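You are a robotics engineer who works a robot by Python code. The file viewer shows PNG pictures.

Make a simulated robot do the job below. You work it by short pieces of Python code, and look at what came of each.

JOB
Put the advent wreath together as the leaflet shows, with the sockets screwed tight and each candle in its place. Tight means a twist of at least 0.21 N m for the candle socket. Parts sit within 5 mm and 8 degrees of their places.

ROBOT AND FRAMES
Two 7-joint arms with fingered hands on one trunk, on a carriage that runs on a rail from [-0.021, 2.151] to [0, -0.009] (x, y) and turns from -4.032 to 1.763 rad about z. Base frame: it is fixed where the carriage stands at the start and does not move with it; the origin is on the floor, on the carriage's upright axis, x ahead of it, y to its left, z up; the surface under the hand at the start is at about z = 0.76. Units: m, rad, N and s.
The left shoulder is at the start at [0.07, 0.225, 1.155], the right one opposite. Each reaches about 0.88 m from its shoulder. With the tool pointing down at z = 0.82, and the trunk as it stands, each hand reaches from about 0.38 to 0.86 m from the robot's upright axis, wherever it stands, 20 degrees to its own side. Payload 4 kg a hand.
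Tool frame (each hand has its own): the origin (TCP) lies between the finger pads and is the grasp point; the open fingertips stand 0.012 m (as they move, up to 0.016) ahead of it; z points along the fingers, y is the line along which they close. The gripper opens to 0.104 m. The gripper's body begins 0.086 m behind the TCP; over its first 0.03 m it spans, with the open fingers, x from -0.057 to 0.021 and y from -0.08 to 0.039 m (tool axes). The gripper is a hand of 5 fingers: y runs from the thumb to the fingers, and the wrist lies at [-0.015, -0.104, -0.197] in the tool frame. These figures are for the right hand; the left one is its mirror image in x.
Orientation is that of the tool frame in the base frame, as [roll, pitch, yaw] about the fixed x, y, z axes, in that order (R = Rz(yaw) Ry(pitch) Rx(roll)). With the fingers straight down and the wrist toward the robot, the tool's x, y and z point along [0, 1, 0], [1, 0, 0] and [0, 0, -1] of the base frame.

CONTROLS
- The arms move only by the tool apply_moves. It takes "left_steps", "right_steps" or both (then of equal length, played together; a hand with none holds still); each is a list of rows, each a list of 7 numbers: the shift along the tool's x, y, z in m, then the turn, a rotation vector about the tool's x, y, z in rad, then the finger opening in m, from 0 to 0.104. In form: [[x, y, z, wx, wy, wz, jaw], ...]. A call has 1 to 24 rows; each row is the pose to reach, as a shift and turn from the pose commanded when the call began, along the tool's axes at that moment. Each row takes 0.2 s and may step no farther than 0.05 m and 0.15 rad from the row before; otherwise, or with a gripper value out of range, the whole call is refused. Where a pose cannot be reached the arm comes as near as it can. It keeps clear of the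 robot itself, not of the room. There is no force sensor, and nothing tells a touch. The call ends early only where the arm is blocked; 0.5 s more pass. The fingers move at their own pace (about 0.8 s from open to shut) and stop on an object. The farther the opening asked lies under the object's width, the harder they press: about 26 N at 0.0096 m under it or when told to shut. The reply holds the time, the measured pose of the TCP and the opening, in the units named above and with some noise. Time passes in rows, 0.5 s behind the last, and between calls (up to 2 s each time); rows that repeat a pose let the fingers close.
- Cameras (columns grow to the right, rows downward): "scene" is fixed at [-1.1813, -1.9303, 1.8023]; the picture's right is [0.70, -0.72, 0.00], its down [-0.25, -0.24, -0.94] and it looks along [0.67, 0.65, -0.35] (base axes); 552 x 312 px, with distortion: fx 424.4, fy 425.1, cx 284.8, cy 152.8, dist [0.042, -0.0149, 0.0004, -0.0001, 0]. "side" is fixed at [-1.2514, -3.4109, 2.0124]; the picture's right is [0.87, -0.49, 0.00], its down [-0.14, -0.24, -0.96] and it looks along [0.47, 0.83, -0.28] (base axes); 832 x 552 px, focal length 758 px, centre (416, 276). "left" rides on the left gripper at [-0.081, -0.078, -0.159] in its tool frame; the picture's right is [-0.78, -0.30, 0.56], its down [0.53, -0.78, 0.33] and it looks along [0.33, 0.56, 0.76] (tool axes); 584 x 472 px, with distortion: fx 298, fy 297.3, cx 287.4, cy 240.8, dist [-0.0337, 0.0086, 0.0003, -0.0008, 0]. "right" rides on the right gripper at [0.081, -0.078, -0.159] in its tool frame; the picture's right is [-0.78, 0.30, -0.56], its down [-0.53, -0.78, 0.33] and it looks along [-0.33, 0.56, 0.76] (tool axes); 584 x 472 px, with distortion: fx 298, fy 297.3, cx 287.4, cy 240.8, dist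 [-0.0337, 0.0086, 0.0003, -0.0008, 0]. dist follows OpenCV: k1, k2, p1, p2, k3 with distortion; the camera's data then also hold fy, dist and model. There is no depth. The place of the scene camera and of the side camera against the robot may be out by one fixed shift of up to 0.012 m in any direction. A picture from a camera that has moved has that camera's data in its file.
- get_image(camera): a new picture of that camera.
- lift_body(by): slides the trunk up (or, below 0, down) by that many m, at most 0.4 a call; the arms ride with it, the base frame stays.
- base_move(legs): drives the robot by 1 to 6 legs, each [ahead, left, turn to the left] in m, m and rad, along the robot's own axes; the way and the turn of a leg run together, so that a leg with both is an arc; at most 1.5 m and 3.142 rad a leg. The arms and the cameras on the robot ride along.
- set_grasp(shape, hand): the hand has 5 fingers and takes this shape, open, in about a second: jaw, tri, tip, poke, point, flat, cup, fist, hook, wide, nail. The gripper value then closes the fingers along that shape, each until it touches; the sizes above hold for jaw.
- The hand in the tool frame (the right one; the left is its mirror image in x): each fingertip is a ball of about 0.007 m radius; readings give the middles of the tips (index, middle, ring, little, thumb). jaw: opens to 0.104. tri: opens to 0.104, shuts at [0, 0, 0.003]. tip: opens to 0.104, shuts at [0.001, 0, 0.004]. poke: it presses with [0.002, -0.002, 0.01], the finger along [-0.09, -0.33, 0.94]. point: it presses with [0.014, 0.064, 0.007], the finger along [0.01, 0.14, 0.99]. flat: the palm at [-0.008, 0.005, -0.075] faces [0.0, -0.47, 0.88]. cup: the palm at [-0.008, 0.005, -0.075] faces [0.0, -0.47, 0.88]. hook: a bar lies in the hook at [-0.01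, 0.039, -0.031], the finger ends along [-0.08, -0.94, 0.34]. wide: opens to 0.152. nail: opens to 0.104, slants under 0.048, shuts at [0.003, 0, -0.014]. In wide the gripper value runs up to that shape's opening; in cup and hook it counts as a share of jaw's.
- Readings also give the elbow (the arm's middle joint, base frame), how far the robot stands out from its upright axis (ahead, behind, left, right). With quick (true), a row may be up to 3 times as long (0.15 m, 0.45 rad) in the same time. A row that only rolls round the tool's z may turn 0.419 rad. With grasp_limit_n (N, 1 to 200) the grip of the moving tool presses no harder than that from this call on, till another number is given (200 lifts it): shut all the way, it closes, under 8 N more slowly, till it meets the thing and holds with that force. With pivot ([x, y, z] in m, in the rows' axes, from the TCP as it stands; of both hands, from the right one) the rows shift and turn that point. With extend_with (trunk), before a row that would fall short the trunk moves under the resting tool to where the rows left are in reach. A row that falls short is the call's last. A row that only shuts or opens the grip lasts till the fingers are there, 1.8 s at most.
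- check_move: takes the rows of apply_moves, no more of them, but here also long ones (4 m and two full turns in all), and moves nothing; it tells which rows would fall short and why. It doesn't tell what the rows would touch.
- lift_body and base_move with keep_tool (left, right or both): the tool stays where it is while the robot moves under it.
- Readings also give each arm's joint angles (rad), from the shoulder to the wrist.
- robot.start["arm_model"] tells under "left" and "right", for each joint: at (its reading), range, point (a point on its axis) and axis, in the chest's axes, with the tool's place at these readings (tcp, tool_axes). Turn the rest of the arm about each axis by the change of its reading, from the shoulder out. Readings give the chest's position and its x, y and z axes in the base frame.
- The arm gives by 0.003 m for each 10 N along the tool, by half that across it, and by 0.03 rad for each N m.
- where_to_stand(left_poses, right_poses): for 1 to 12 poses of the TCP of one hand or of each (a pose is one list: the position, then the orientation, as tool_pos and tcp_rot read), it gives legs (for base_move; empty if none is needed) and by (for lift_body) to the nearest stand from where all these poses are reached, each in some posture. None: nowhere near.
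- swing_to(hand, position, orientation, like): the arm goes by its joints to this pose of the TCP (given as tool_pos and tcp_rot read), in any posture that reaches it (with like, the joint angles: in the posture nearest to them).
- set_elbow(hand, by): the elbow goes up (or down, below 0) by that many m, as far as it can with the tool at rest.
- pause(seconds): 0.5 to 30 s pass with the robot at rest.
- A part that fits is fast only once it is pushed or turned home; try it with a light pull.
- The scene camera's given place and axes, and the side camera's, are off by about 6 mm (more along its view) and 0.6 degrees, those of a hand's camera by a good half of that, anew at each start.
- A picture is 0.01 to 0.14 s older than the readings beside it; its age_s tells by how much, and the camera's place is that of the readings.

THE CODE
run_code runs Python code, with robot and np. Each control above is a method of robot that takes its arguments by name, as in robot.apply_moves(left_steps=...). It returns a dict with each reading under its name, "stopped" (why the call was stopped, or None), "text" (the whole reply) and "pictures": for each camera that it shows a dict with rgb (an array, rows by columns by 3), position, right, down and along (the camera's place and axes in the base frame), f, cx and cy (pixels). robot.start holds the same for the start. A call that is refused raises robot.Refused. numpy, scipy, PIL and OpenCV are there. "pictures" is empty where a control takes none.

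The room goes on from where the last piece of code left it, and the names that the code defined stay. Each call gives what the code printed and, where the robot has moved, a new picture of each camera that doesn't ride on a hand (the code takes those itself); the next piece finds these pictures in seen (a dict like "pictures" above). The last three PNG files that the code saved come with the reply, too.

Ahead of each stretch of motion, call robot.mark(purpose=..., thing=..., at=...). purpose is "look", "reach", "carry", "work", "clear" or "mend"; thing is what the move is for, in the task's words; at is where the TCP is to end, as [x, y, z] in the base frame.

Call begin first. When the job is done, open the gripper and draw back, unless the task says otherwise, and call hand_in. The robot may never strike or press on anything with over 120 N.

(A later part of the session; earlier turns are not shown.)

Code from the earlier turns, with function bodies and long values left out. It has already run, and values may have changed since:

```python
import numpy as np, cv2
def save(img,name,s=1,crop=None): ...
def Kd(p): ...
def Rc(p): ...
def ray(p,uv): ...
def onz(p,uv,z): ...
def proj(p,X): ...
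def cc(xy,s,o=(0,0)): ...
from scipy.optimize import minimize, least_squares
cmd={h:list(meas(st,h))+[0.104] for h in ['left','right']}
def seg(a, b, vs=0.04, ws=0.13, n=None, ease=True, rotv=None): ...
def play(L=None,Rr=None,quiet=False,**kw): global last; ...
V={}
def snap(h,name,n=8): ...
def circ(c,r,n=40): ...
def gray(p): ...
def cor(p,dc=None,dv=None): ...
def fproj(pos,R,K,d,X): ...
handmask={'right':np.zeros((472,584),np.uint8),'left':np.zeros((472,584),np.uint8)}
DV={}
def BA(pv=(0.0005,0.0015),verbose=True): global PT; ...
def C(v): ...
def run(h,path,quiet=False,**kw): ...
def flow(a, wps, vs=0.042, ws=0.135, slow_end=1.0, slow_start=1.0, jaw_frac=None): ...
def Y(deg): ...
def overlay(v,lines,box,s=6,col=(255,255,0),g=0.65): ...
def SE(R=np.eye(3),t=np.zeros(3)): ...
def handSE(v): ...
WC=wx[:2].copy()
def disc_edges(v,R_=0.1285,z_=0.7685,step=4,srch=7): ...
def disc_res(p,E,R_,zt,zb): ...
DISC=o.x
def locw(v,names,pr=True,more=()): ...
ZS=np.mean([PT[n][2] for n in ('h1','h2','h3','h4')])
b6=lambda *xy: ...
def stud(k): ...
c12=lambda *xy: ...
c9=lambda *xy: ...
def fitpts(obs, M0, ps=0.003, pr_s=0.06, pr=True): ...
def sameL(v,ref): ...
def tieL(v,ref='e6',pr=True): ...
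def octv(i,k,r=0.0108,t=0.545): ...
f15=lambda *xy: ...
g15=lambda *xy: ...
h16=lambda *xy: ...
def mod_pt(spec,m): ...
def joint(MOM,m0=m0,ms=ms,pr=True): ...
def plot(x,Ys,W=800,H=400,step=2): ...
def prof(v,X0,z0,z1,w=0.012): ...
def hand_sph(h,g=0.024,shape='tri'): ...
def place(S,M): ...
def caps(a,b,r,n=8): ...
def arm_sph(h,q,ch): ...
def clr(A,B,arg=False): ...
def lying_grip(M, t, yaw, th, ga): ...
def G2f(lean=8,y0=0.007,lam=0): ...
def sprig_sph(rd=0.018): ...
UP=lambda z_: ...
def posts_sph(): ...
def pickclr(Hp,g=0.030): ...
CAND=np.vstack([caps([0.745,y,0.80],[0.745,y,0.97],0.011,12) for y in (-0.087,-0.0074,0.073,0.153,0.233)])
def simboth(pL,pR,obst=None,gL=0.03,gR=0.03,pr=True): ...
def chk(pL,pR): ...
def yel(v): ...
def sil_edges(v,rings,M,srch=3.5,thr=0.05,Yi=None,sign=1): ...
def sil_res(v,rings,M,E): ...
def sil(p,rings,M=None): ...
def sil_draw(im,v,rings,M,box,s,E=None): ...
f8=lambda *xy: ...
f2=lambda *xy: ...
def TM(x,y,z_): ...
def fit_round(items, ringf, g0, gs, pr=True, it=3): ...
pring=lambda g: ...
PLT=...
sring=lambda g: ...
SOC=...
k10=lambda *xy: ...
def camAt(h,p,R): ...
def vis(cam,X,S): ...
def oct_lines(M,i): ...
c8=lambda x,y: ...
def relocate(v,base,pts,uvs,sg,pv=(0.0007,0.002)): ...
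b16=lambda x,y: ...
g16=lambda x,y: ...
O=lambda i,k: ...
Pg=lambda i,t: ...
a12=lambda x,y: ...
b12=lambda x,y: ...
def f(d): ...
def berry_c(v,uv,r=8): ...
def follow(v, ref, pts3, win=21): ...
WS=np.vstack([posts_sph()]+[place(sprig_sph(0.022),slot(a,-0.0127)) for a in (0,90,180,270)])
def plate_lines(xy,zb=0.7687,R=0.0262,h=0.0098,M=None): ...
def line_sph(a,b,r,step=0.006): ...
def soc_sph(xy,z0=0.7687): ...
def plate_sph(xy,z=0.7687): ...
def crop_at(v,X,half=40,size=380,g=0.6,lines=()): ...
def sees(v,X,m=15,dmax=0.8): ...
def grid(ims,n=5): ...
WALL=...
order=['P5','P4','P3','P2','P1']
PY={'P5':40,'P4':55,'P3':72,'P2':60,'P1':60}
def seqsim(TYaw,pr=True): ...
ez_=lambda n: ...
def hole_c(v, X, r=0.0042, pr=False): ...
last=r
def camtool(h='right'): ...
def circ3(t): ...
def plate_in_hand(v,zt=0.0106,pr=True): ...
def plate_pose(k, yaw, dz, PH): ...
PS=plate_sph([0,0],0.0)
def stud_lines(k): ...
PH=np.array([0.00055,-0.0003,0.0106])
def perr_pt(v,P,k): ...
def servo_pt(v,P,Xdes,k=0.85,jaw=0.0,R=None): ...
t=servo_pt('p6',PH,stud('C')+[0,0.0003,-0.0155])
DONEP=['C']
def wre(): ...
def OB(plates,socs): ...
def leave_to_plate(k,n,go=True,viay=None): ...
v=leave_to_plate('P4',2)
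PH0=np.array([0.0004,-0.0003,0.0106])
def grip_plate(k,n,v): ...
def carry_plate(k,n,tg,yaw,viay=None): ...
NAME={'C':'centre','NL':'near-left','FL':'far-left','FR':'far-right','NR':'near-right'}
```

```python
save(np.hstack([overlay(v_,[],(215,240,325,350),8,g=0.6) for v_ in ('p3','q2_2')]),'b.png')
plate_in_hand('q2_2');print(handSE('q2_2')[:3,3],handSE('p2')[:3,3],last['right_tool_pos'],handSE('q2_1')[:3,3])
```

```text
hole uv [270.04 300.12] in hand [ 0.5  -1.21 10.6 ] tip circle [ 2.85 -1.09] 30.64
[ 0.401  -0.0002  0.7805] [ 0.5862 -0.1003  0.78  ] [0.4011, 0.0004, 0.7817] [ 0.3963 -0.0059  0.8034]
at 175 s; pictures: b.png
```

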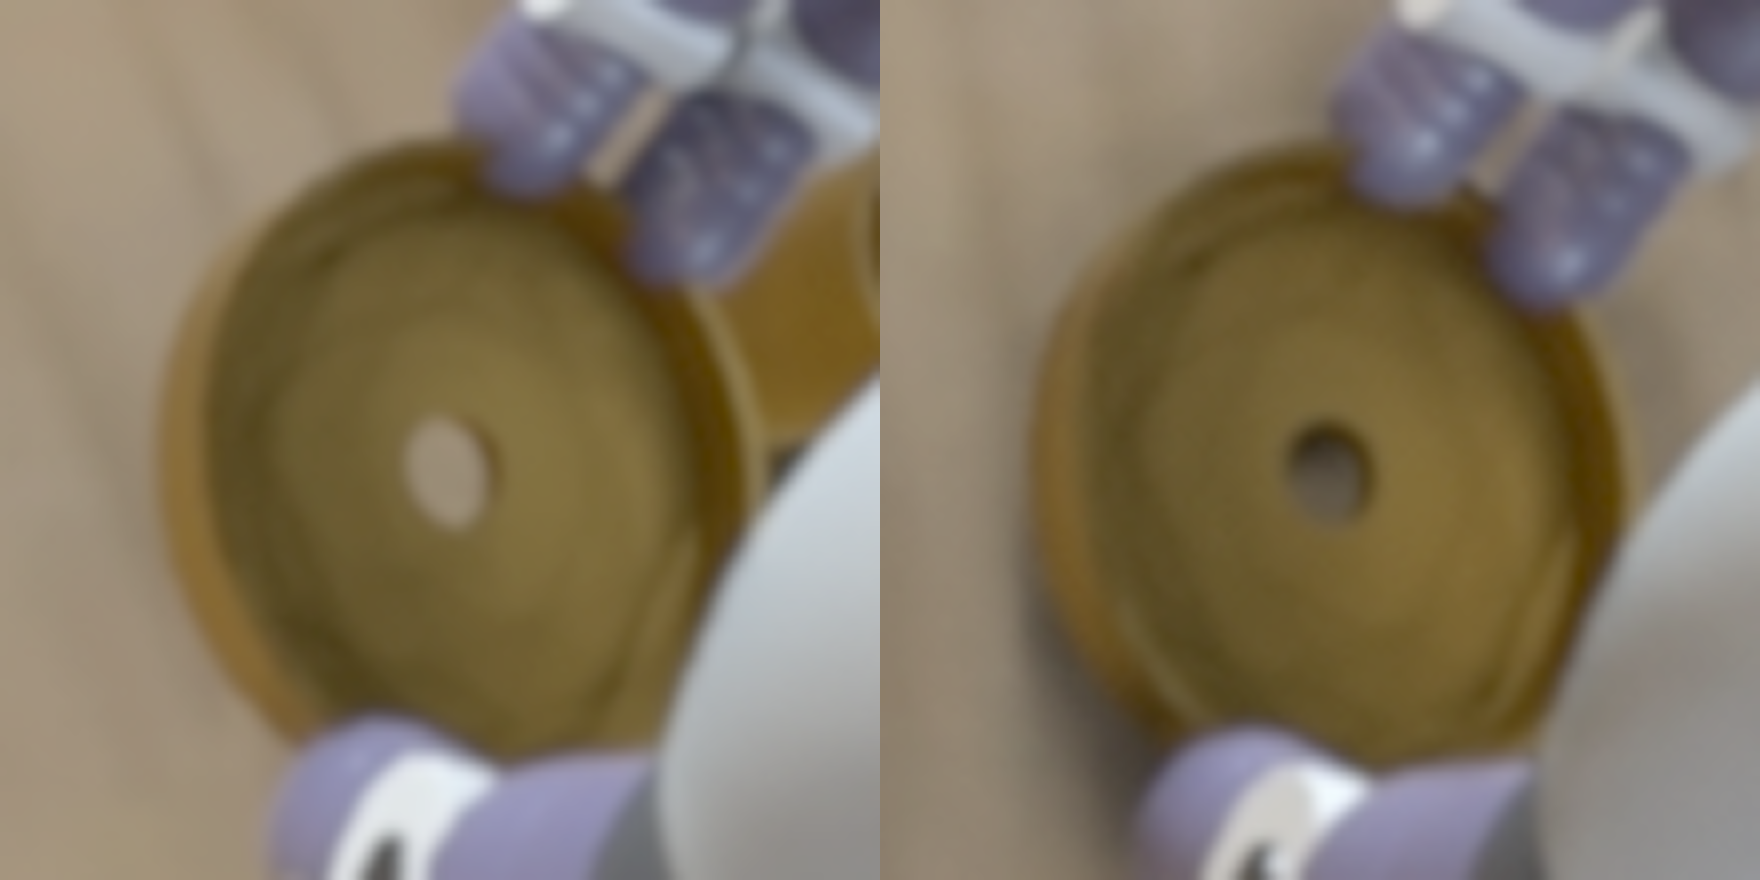

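```python
c=cmd['right'];u1=[c[0]+[0,0,0.022],c[1],0.0]
robot.mark(purpose='carry',thing='drip plate 2 to the far-right post',at=(stud('FR')+[0,0,-0.003]).round(3).tolist())
r=play(Rr=seg(c,u1,n=3));print(r['right_fingertips'])
snap('right','q2_2b',12);plate_in_hand('q2_2b')
save(np.hstack([overlay(v_,[],(215,240,325,350),8,g=0.6) for v_ in ('p3','q2_2b')]),'b.png')
```

```text
right pos [0.4014 0.0009 0.8005] err mm [ 0.   0.6 -0.2] rot err [-0.006  0.001 -0.001] gap 0.0445 q [0.607, 0.935, -1.36, 2.185, 0.347, -0.916, 0.766]
[[0.0086, 0.029, 0.0036], [-0.0089, 0.0272, 0.0048], [-0.0253, -0.0062, -0.065], [-0.0369, -0.006, -0.0703], [-0.0001, -0.0332, 0.003]]
hole uv [269.36 299.03] in hand [ 1.24 -0.77 10.6 ] tip circle [ 2.94 -1.92] 31.43
at 176 s; pictures: scene, side, b.png
```

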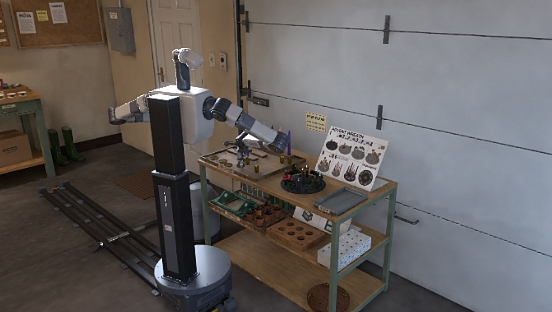

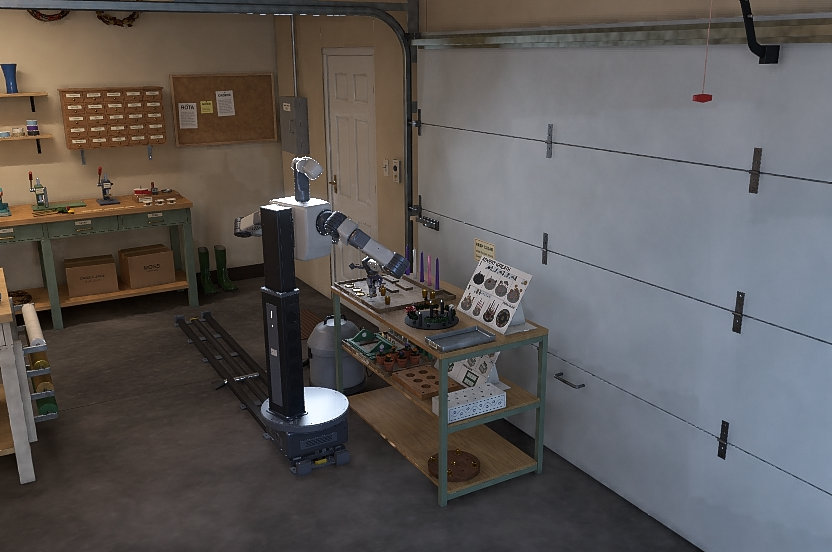

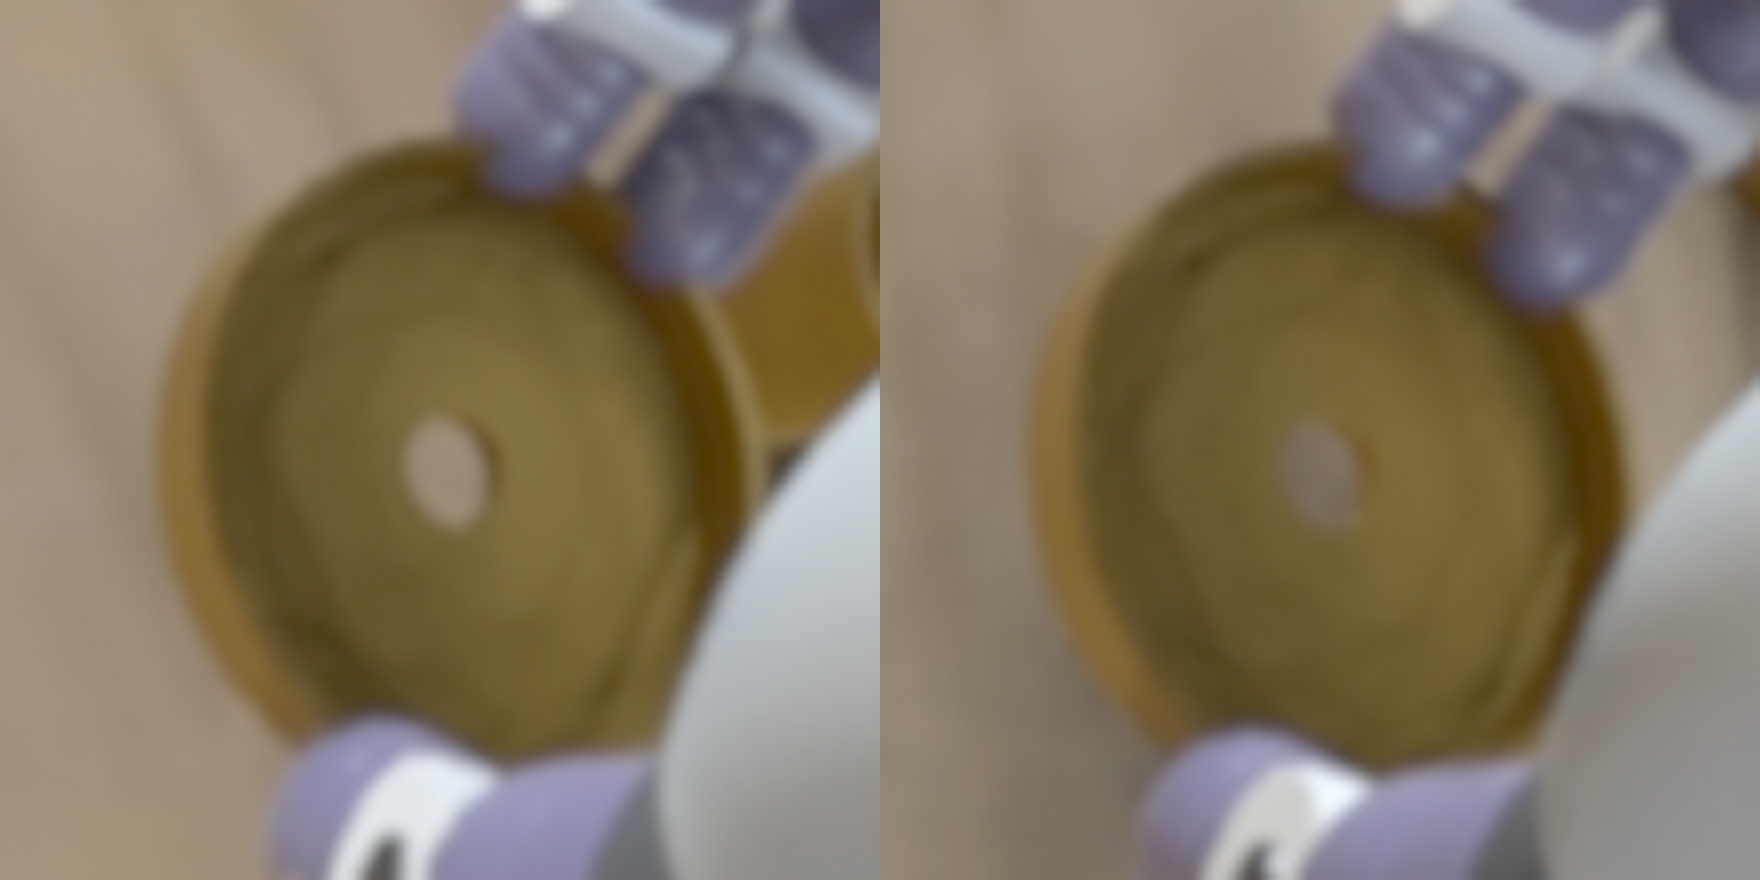

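```python
def carry_plate(k,n,tg,yaw,PHx,viay=None,lift=True):
    c=cmd['right'];h1=plate_pose(tg,yaw,0.004,PHx);h0=[np.array([h1[0][0],h1[0][1]+0.008,max(h1[0][2]+0.025,0.892)]),h1[1],0.0]
    via=[np.array([0.505,-0.17,0.885]),Y((PY[k]+yaw)/2+8 if viay is None else viay),0.0]
    wps=[[np.array([c[0][0]+0.004,c[0][1]-0.008,0.845]),c[1],0.0],via]
    if tg in('FR','NR'): wps+=[[np.array([h1[0][0]*0.6+0.2,-0.40,0.902]),Y(yaw+8),0.0]]
    if lift: u1=[c[0]+[0,0,0.012],c[1],0.0];pR=seg(c,u1,n=2,ease=False)+flow(u1,wps+[h0,h1],vs=0.04)
    else: pR=flow(c,wps+[h0,h1],vs=0.04)
    ob=OB(order[order.index(k)+1:],'ABCDE');o=simboth(None,pR,ob);cl=[round(clr(place(PS,SE(s[1],s[0])),ob),3) for s in pR];print(np.array(cl))
    assert o[:,2].min()>0.003 and min(cl[2:])>0.008 and o[:,4].max()<0.002
    robot.mark(purpose='carry',thing='drip plate %d to the %s post'%(n,NAME[tg]),at=(h1[0]+[0,0,-0.018]).round(3).tolist())
    r=run('right',pR);v='q%d_3'%n;snap('right',v,12);locw(v,[]);X=plate_in_hand(v,PHx[2]);perr_pt(v,PHx,tg)
    save(overlay(v,sum([stud_lines(j) for j in NAME],[])+[circ([*WC,0.766],0.1327,80)],(0,100,420,472),3),'a.png');return v
PH=plate_in_hand('q2_2b',0.011)
v=carry_plate('P4',2,'FR',-20,PH,lift=False)
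```

```text
hole uv [269.36 299.02] in hand [ 1.05 -0.59 11.  ] tip circle [ 2.94 -1.92] 31.43
rows 17 arm-arm 0.340 (row 1) obst L 0.210 R 0.012 (row 16) ik err [0.0001 0.0001] marg [0.48 0.21] 
 qL [-0.19  1.2  -0.19  2.03 -0.17 -0.35 -0.05] qR [ 0.55  1.73 -1.29  1.65  0.76 -0.41  1.34] elbows [-0.1   0.54  1.11] [ 0.22 -0.52  1.27]
[0.039 0.056 0.044 0.039 0.047 0.066 0.085 0.078 0.05  0.036 0.037 0.031 0.025 0.026 0.038 0.023 0.014]
right pos [ 0.5624 -0.5142  0.8585] err mm [ 1.1 -0.8  1.5] rot err [-0.002 -0.001  0.   ] gap 0.0439 q [0.592, 1.724, -1.33, 1.653, 0.749, -0.419, 1.337]
q2_3 dv [-1.02  0.5  -0.59 -1.93 -3.95  0.07] res [] edge 10 0.56
hole uv [269.32 298.35] in hand [ 1.25 -0.19 11.  ] tip circle [ 3.07 -1.2 ] 30.82
q2_3 offset from stud top (mm) [0.36 1.36 5.23] tilt [0.04 0.06]
at 180 s; pictures: scene, side, a.png
```

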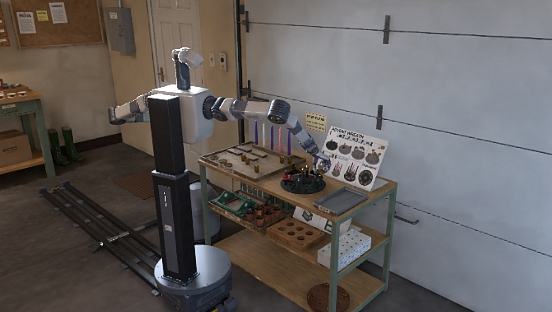

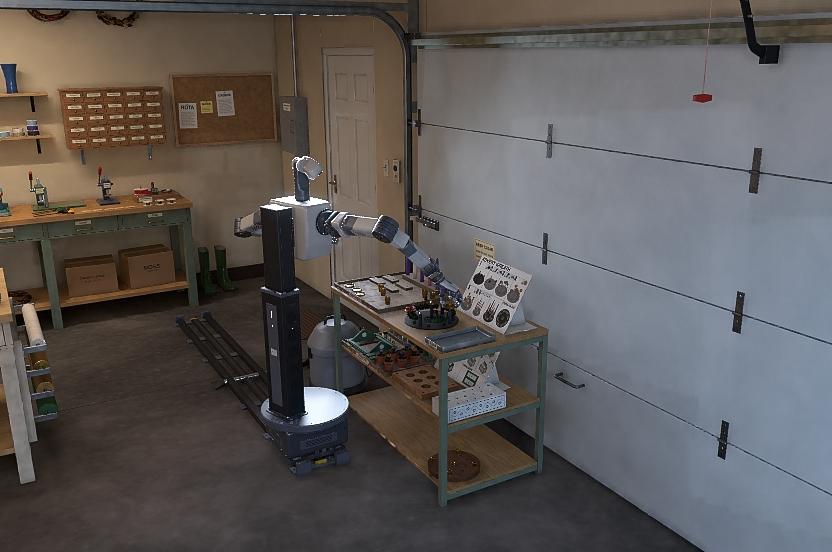

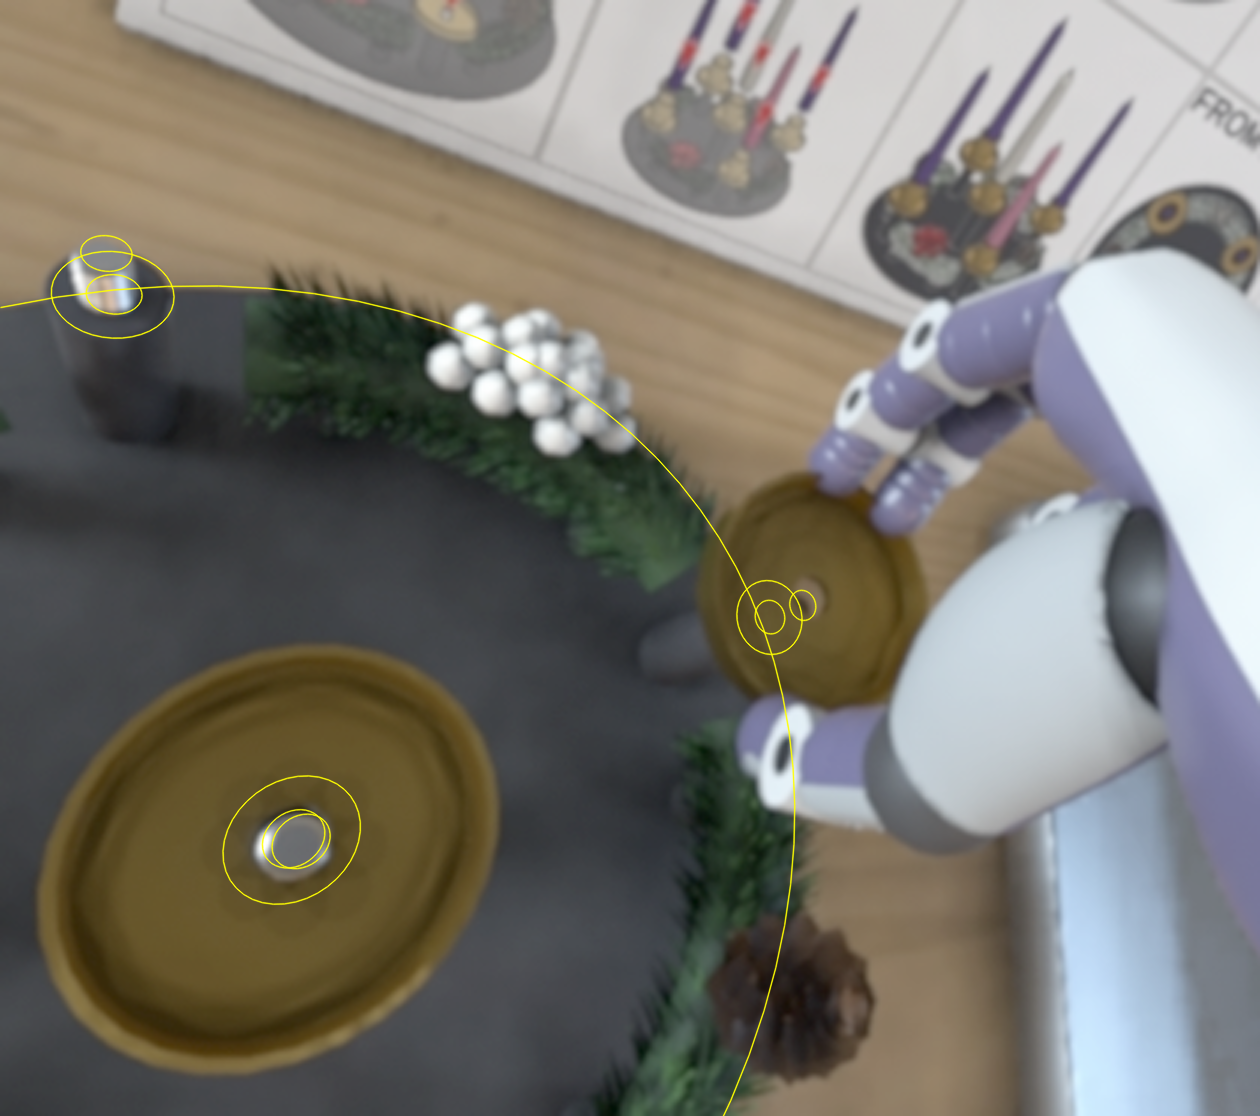

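```python
def zoom_studs(v,ks,half=17,size=600):
    ims=[];ZS.clear()
    for i,k in enumerate(ks):
        X=stud(k)-[0,0,0.005];u=proj(C(v),X)[0];d=(X-C(v)['position'])@C(v)['along'];hf=int(max(8,half*0.25/d));ZS[k]=((int(u[0])-hf,int(u[1])-hf),size/(2*hf),i*size)
        ims.append(np.vstack([crop_at(v,X,half,size),crop_at(v,X,half,size,lines=stud_lines(k))]))
    return np.hstack(ims)
ZS={}
def zs(k,x,y): o,s,x0=ZS[k];return cc((x-x0,y),s,o)
save(zoom_studs(v,['C','FL','FR']),'a.png');print(ZS)
```

```text
{'C': ((65, 345), 8.823529411764707, 0), 'FL': ((8, 161), 11.11111111111111, 600), 'FR': ((243, 282), 15.0, 1200)}
at 180 s; pictures: a.png
```

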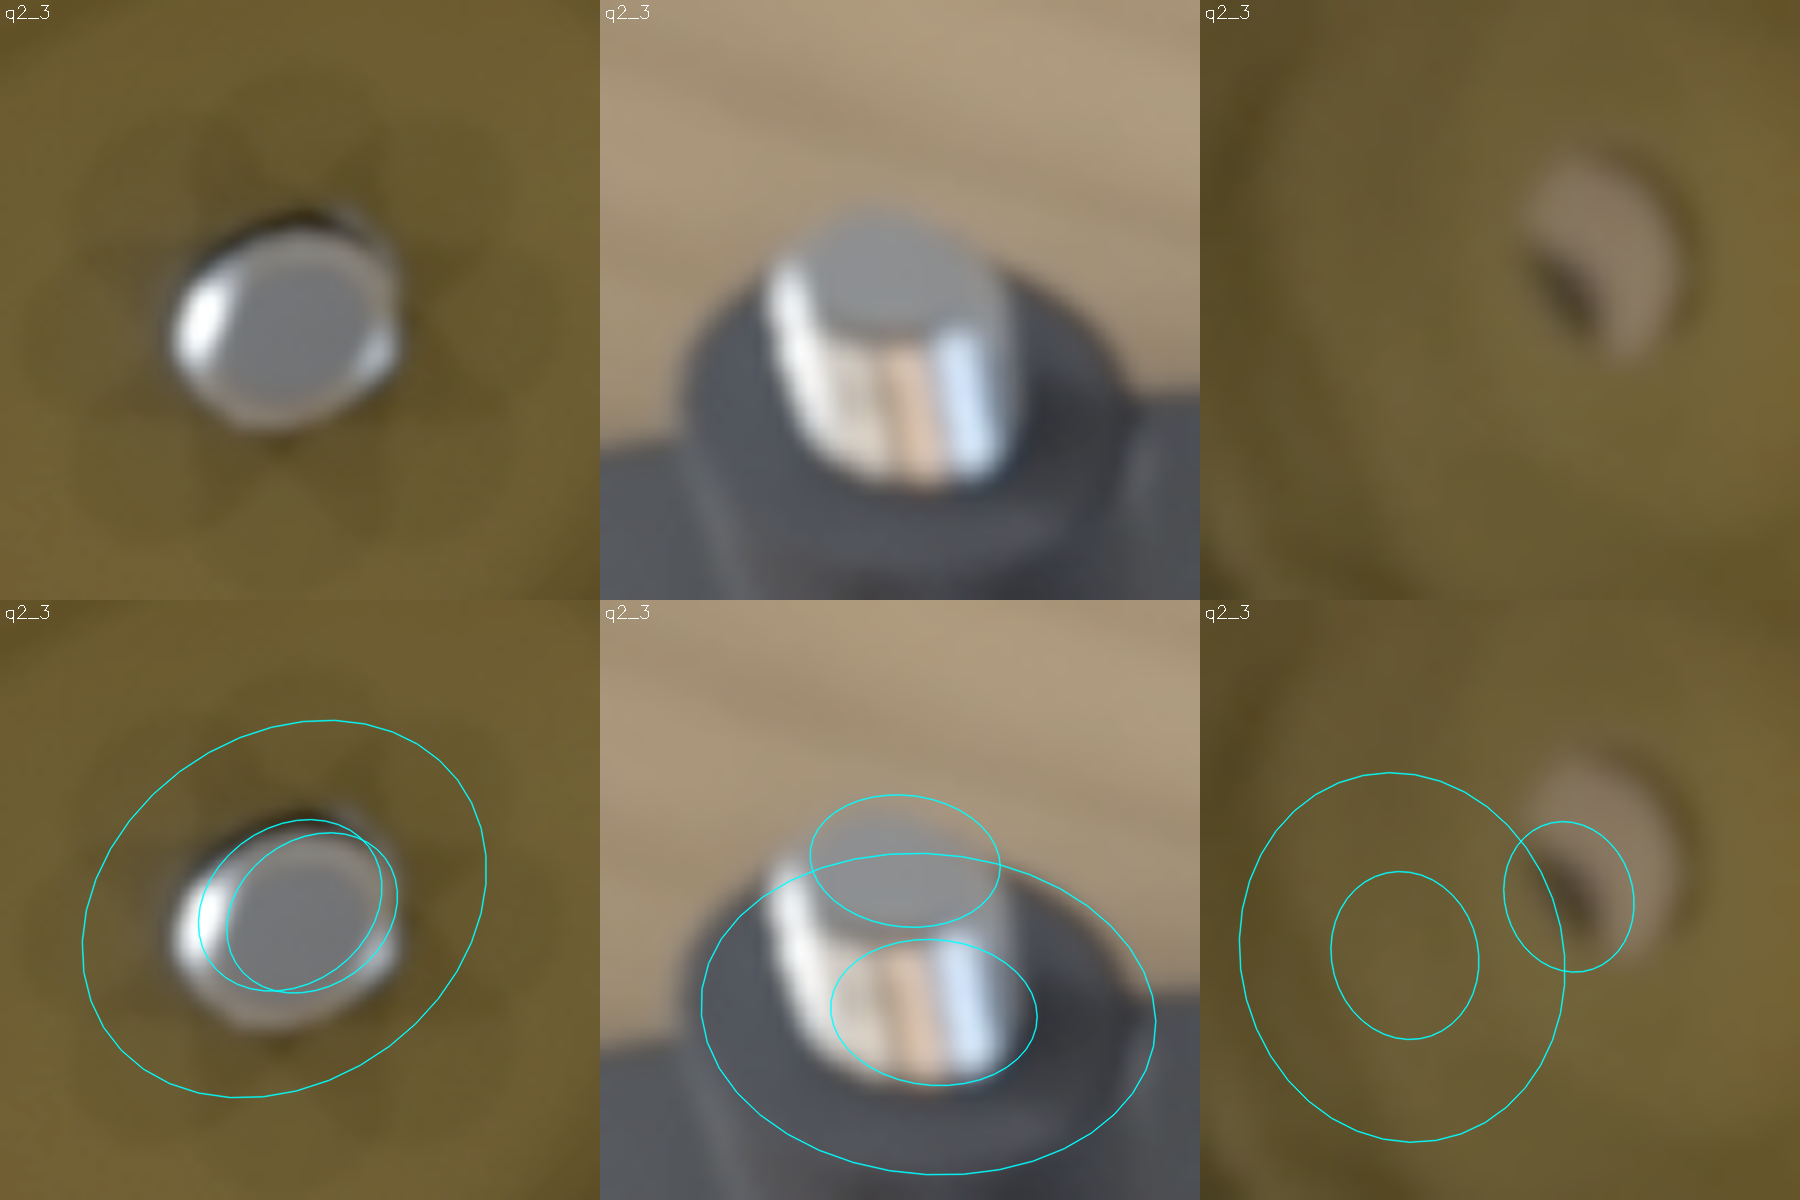

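```python
def loc2(v,obs,sg=0.4,se=0.8,pr=True,extra=None):
    DV.pop(v,None);E=disc_edges(v,DISC[0],DISC[1]);X=np.array([o[0] for o in obs]).reshape(-1,3);U=np.array([o[1] for o in obs]).reshape(-1,2)
    def f(d):
        p=cor(V[v],dv=d);return np.r_[((fproj(p['position'],Rc(p),*Kd(p),X)-U)/sg).ravel(),disc_res(p,E,*DISC)/se,(extra(p) if extra else []),d/np.array([0.001]*3+[0.0025]*3)]
    o=least_squares(f,np.zeros(6),x_scale=1e-3,loss='soft_l1',f_scale=1.5);DV[v]=o.x
    if pr: print(v,'dv',np.round(o.x*1e3,2),'res px',np.round(o.fun[:2*len(X)]*sg,1),'edges',np.round(o.fun[2*len(X):2*len(X)+len(E)]*se,1))
loc2(v,[(stud('C'),zs('C',297,333)),(stud('FL'),zs('FL',889,277))])
PH=np.array([0.0011,-0.0004,0.011]);perr_pt(v,PH,'FR')
save(zoom_studs(v,['C','FL','FR']),'a.png')
```

```text
q2_3 dv [-0.58 -0.44  0.26 -3.74 -5.49 -0.5 ] res px [ 0.2 -0.1 -0.  -0.6] edges [-3.  -0.4 -3.2  0.6  0.2 -0.1  0.  -0.1 -1.4 -0.9]
q2_3 offset from stud top (mm) [1.4  0.96 4.93] tilt [-0.09  0.12]
at 180 s; pictures: a.png
```

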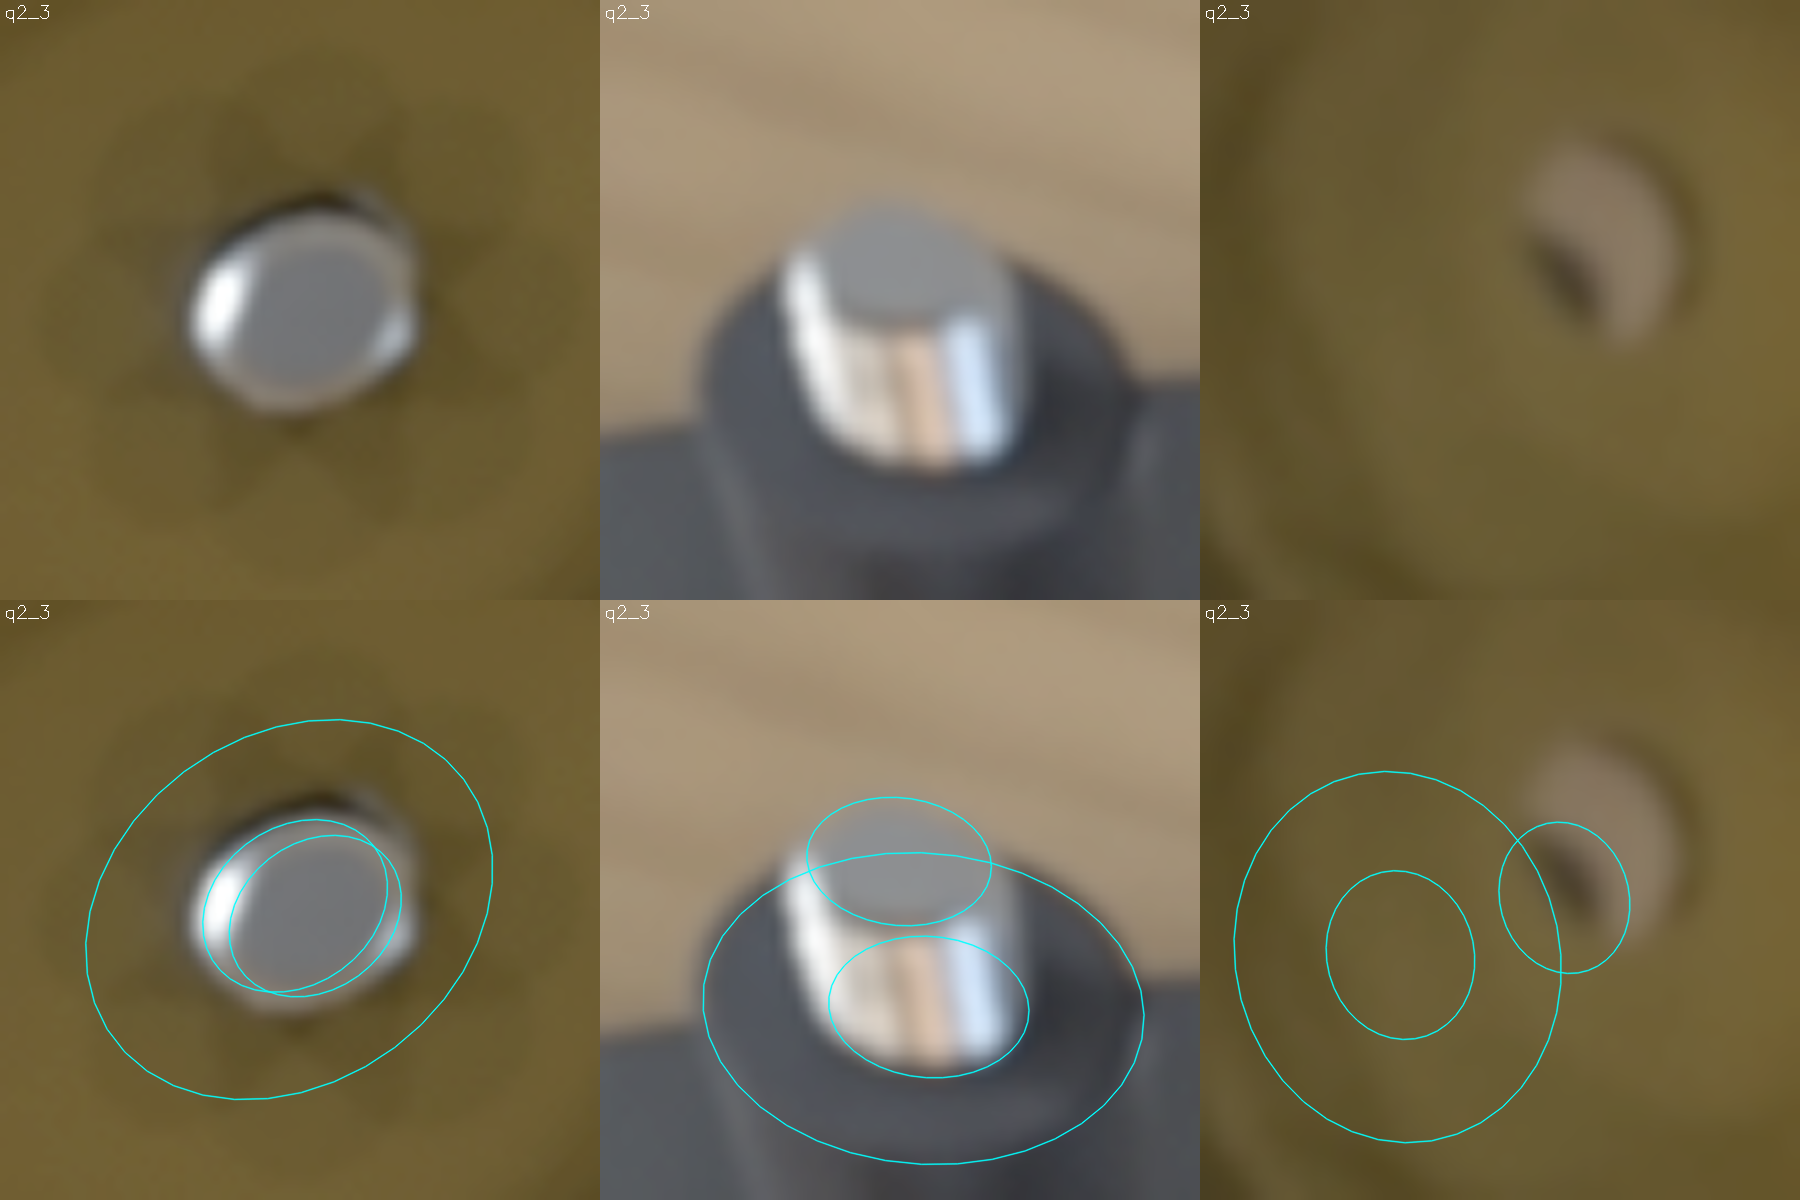

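```python
def start_plate(v,n,tg,PH):
    t0=servo_pt(v,PH,stud(tg)+[0,0,0.003],k=0.9);t1=[t0[0]+[0,0,-0.0055],t0[1],0.0];print(t0[0]-cmd['right'][0])
    robot.mark(purpose='carry',thing='drip plate %d onto the %s stud'%(n,NAME[tg]),at=(t1[0]+[0,0,-0.011]).round(3).tolist())
    r=play(Rr=[t0]+seg(t0,t1,n=2,ease=False));w='q%d_4'%n;snap('right',w,10)
    fx=feats(v);follow(w,v,fx);perr_pt(w,PH,tg)
    save(np.hstack([overlay(j,[],(220,245,320,345),9,g=0.6) for j in (v,w)]),'b.png');return w
def feats(v,n=70):
    # fixed textured points around the wreath with rough depth
    g=gray(V[v]).astype(np.uint8);m=(cv2.dilate(handmask['right'],np.ones((25,25),np.uint8))==0).astype(np.uint8);cv2.circle(m,(272,298),62,0,-1);m[:12]=m[-12:]=0;m[:,:12]=m[:,-12:]=0
    P=cv2.goodFeaturesToTrack(g,n,0.03,14,mask=m)[:,0];out=[];p=C(v)
    nl=np.cross(PT['TL']-PT['BL'],PT['BR']-PT['BL']);nl/=np.linalg.norm(nl)
    for u in P:
        o,d=ray(p,u);X=onz(p,u,0.763) if d[2]<-0.05 else None
        S=wre();t=(S[:,:3]-o)@d;dist=np.linalg.norm(o+t[:,None]*d-S[:,:3],axis=1);hit=(dist<S[:,3]+0.003)&(t>0)
        if hit.any(): out.append(o+d*(t[hit]-np.sqrt(np.clip(S[hit,3]**2-dist[hit]**2,0,None))*0.6).min());continue
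        tl=((PT['BL']-o)@nl)/(d@nl);XL=o+d*tl
        if tl>0 and 0.765<XL[2]<1.02 and -0.76<XL[1]<-0.34: out.append(XL);continue
        if X is not None and 0.32<X[0]<0.85 and -0.62<X[1]<-0.2: out.append(X)
    return out
w=start_plate(v,2,'FR',PH)
```

```text
[-0.0013 -0.0009 -0.0019]
right pos [ 0.5616 -0.5148  0.8507] err mm [ 1.5 -0.5  1.1] rot err [-0.002 -0.001  0.   ] gap 0.0439 q [0.59, 1.71, -1.344, 1.639, 0.721, -0.407, 1.363]
q2_4 n 68 d [ 0.38 -0.31  0.4  -0.26 -1.51 -0.75] med res 0.1
q2_4 offset from stud top (mm) [ 0.49 -0.29 -2.42] tilt [-0.17  0.12]
at 181 s; pictures: scene, side, b.png
```

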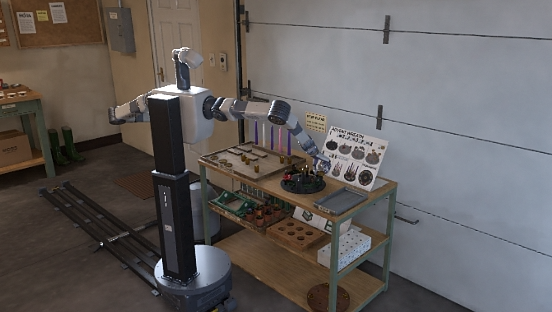

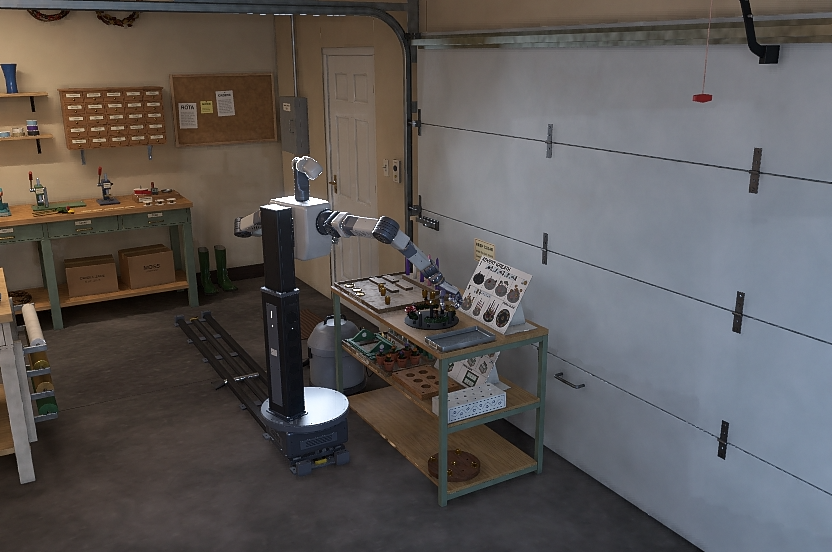

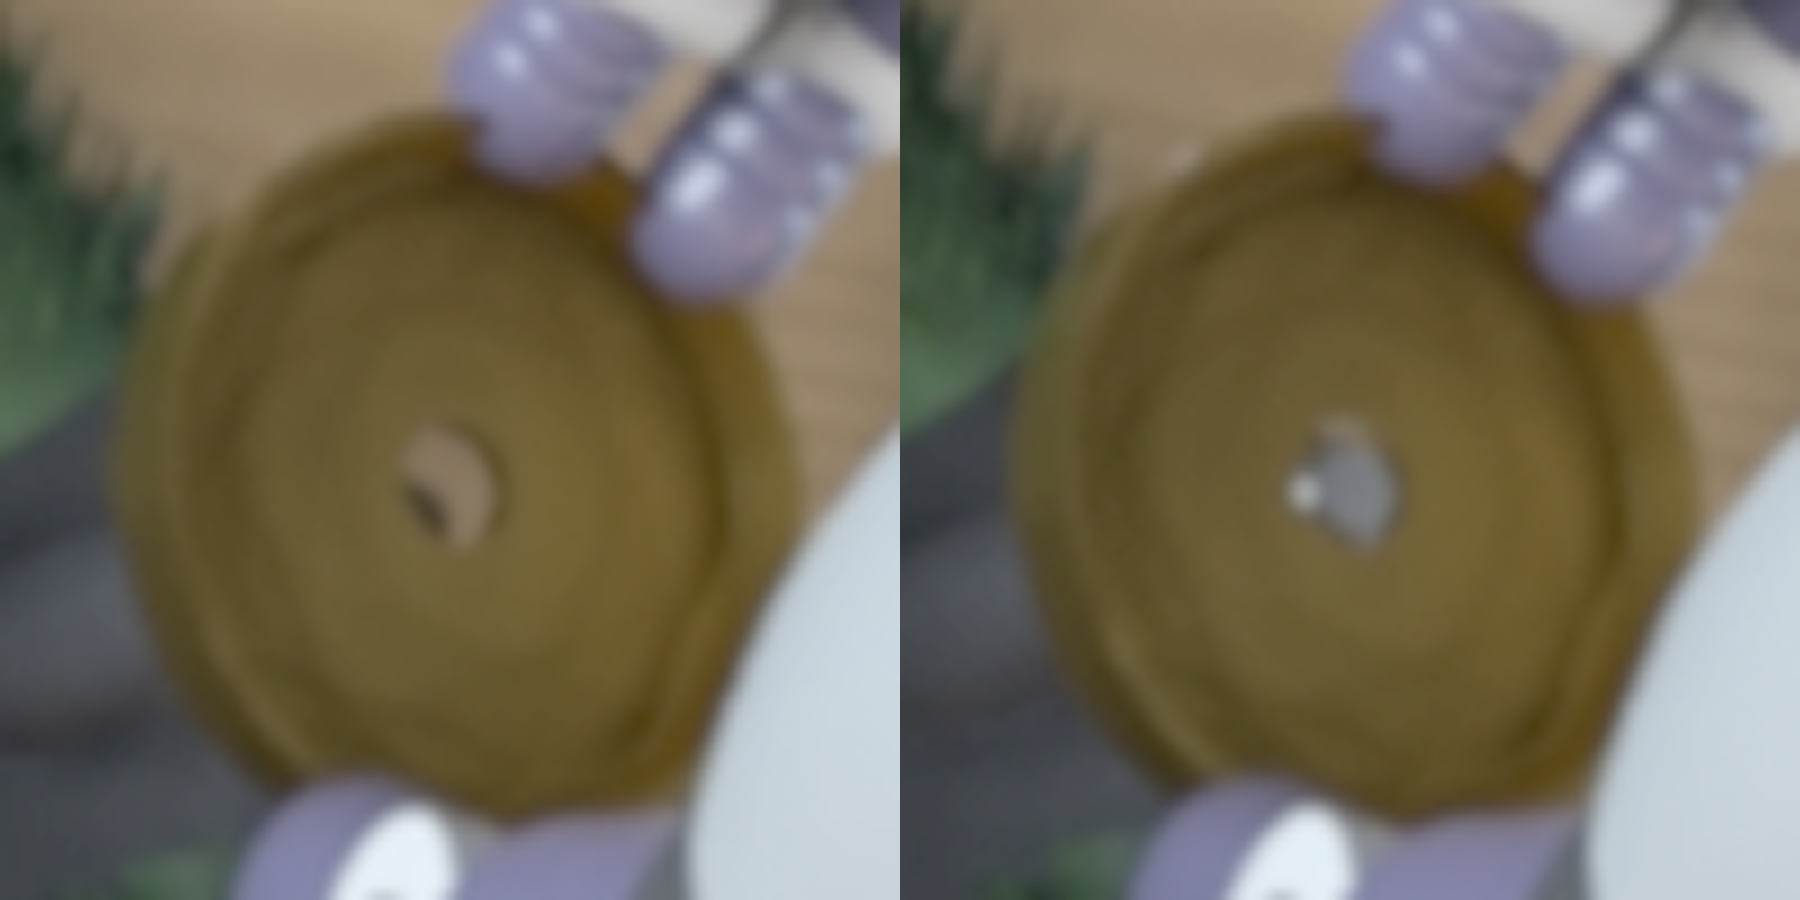

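```python
def seat_plate(w,n,tg,PH):
    t=servo_pt(w,PH,stud(tg)+[0,0,-0.0148]);r=play(Rr=seg(cmd['right'],t,n=3));x='q%d_5'%n;snap('right',x,8)
    follow(x,w,feats(w));e=perr_pt(x,PH,tg)
    save(np.hstack([overlay(j,l_,(220,245,320,345),9,g=0.6) for j,l_ in ((w,[]),(x,stud_lines(tg)))]),'b.png')
    assert e[2]<-0.012 and r['right_finger_gap']>0.042
    DONEP.append(tg)
seat_plate(w,2,'FR',PH)
def leave_to_plate(k,n,go=True,viay=None):
    c=cmd['right'];y0=np.degrees(np.arctan2(c[1][1,1],c[1][0,1]));a0=[c[0]+[0,0,0.0015],c[1],0.064]
    hv=[np.array([*PLT[k],0.803]),Y(PY[k]),0.066];up=[np.array([c[0][0],c[0][1]+0.003,max(c[0][2]+0.03,0.897)]),c[1],0.066]
    via=[np.array([0.515,-0.17,0.888]),Y((y0+PY[k])/2+8 if viay is None else viay),0.066]
    wps=[up]+([[np.array([c[0][0]*0.6+0.2,-0.40,0.903]),Y(y0+8),0.066]] if c[0][1]<-0.45 else [])
    pR=[a0]+flow(a0,wps+[via,[np.array([PLT[k][0]+0.004,PLT[k][1]-0.008,0.845]),Y(PY[k]),0.066],hv],vs=0.042)
    o=simboth(None,pR[2:],OB(order[order.index(k)+1:],'ABCDE'));print(o[:,2].round(3))
    if not go: return pR
    assert o[:,0].min()>0.03 and o[:,2].min()>0.003 and o[:,4].max()<0.002
    chk(None,pR)
    robot.mark(purpose='clear',thing='drip plate %d'%(n-1),at=up[0].round(3).tolist())
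    play(Rr=pR[:1],quiet=True)
    robot.mark(purpose='reach',thing='drip plate %d'%n,at=[*PLT[k].round(3).tolist(),0.78])
    r=play(Rr=pR[1:]);v='q%d_1'%n;snap('right',v,10)
    u=hole_c(v,[*PLT[k],0.7697],pr=True);X=onz(C(v),u,0.7697);print(X,PLT[k]);PLT[k]=X[:2].copy()
    save(overlay(v,plate_lines(PLT[k],h=0.008,R=0.0266),(130,180,380,430),5),'a.png');return v
v=leave_to_plate('P3',3)
```

```text
right pos [ 0.5598 -0.515   0.8398] err mm [-0.  -1.1  2.6] rot err [-0.004 -0.006 -0.001] gap 0.0439 q [0.59, 1.689, -1.368, 1.62, 0.665, -0.393, 1.419]
q2_5 n 62 d [ 1.7  -0.06 -0.76 -4.31  1.1   0.26] med res 0.09
q2_5 offset from stud top (mm) [ -0.92  -0.53 -12.69] tilt [-0.09  0.06]
rows 19 arm-arm 0.319 (row 17) obst L 0.210 R 0.018 (row 18) ik err [0.0001 0.    ] marg [0.49 0.27] 
 qL [-0.19  1.2  -0.2   2.03 -0.17 -0.35 -0.06] qR [ 0.7   0.66 -1.39  2.04  0.52 -0.94  0.47] elbows [-0.1   0.53  1.11] [ 0.37 -0.32  1.03]
[0.04  0.032 0.026 0.034 0.051 0.043 0.051 0.077 0.09  0.087 0.077 0.055 0.048 0.047 0.043 0.065 0.054 0.029 0.018]
right pos [0.3784 0.1014 0.8029] err mm [-0.7  0.6 -0.1] rot err [-0.004 -0.003  0.002] gap 0.0671 q [0.686, 0.653, -1.374, 2.044, 0.524, -0.96, 0.457]
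hole [257.45 304.13] area r px 4.64 pred 5.83 contrast 0.71
[0.3803 0.1007 0.7697] [0.3791 0.1008]
at 187 s; pictures: scene, side, b.png, a.png
```

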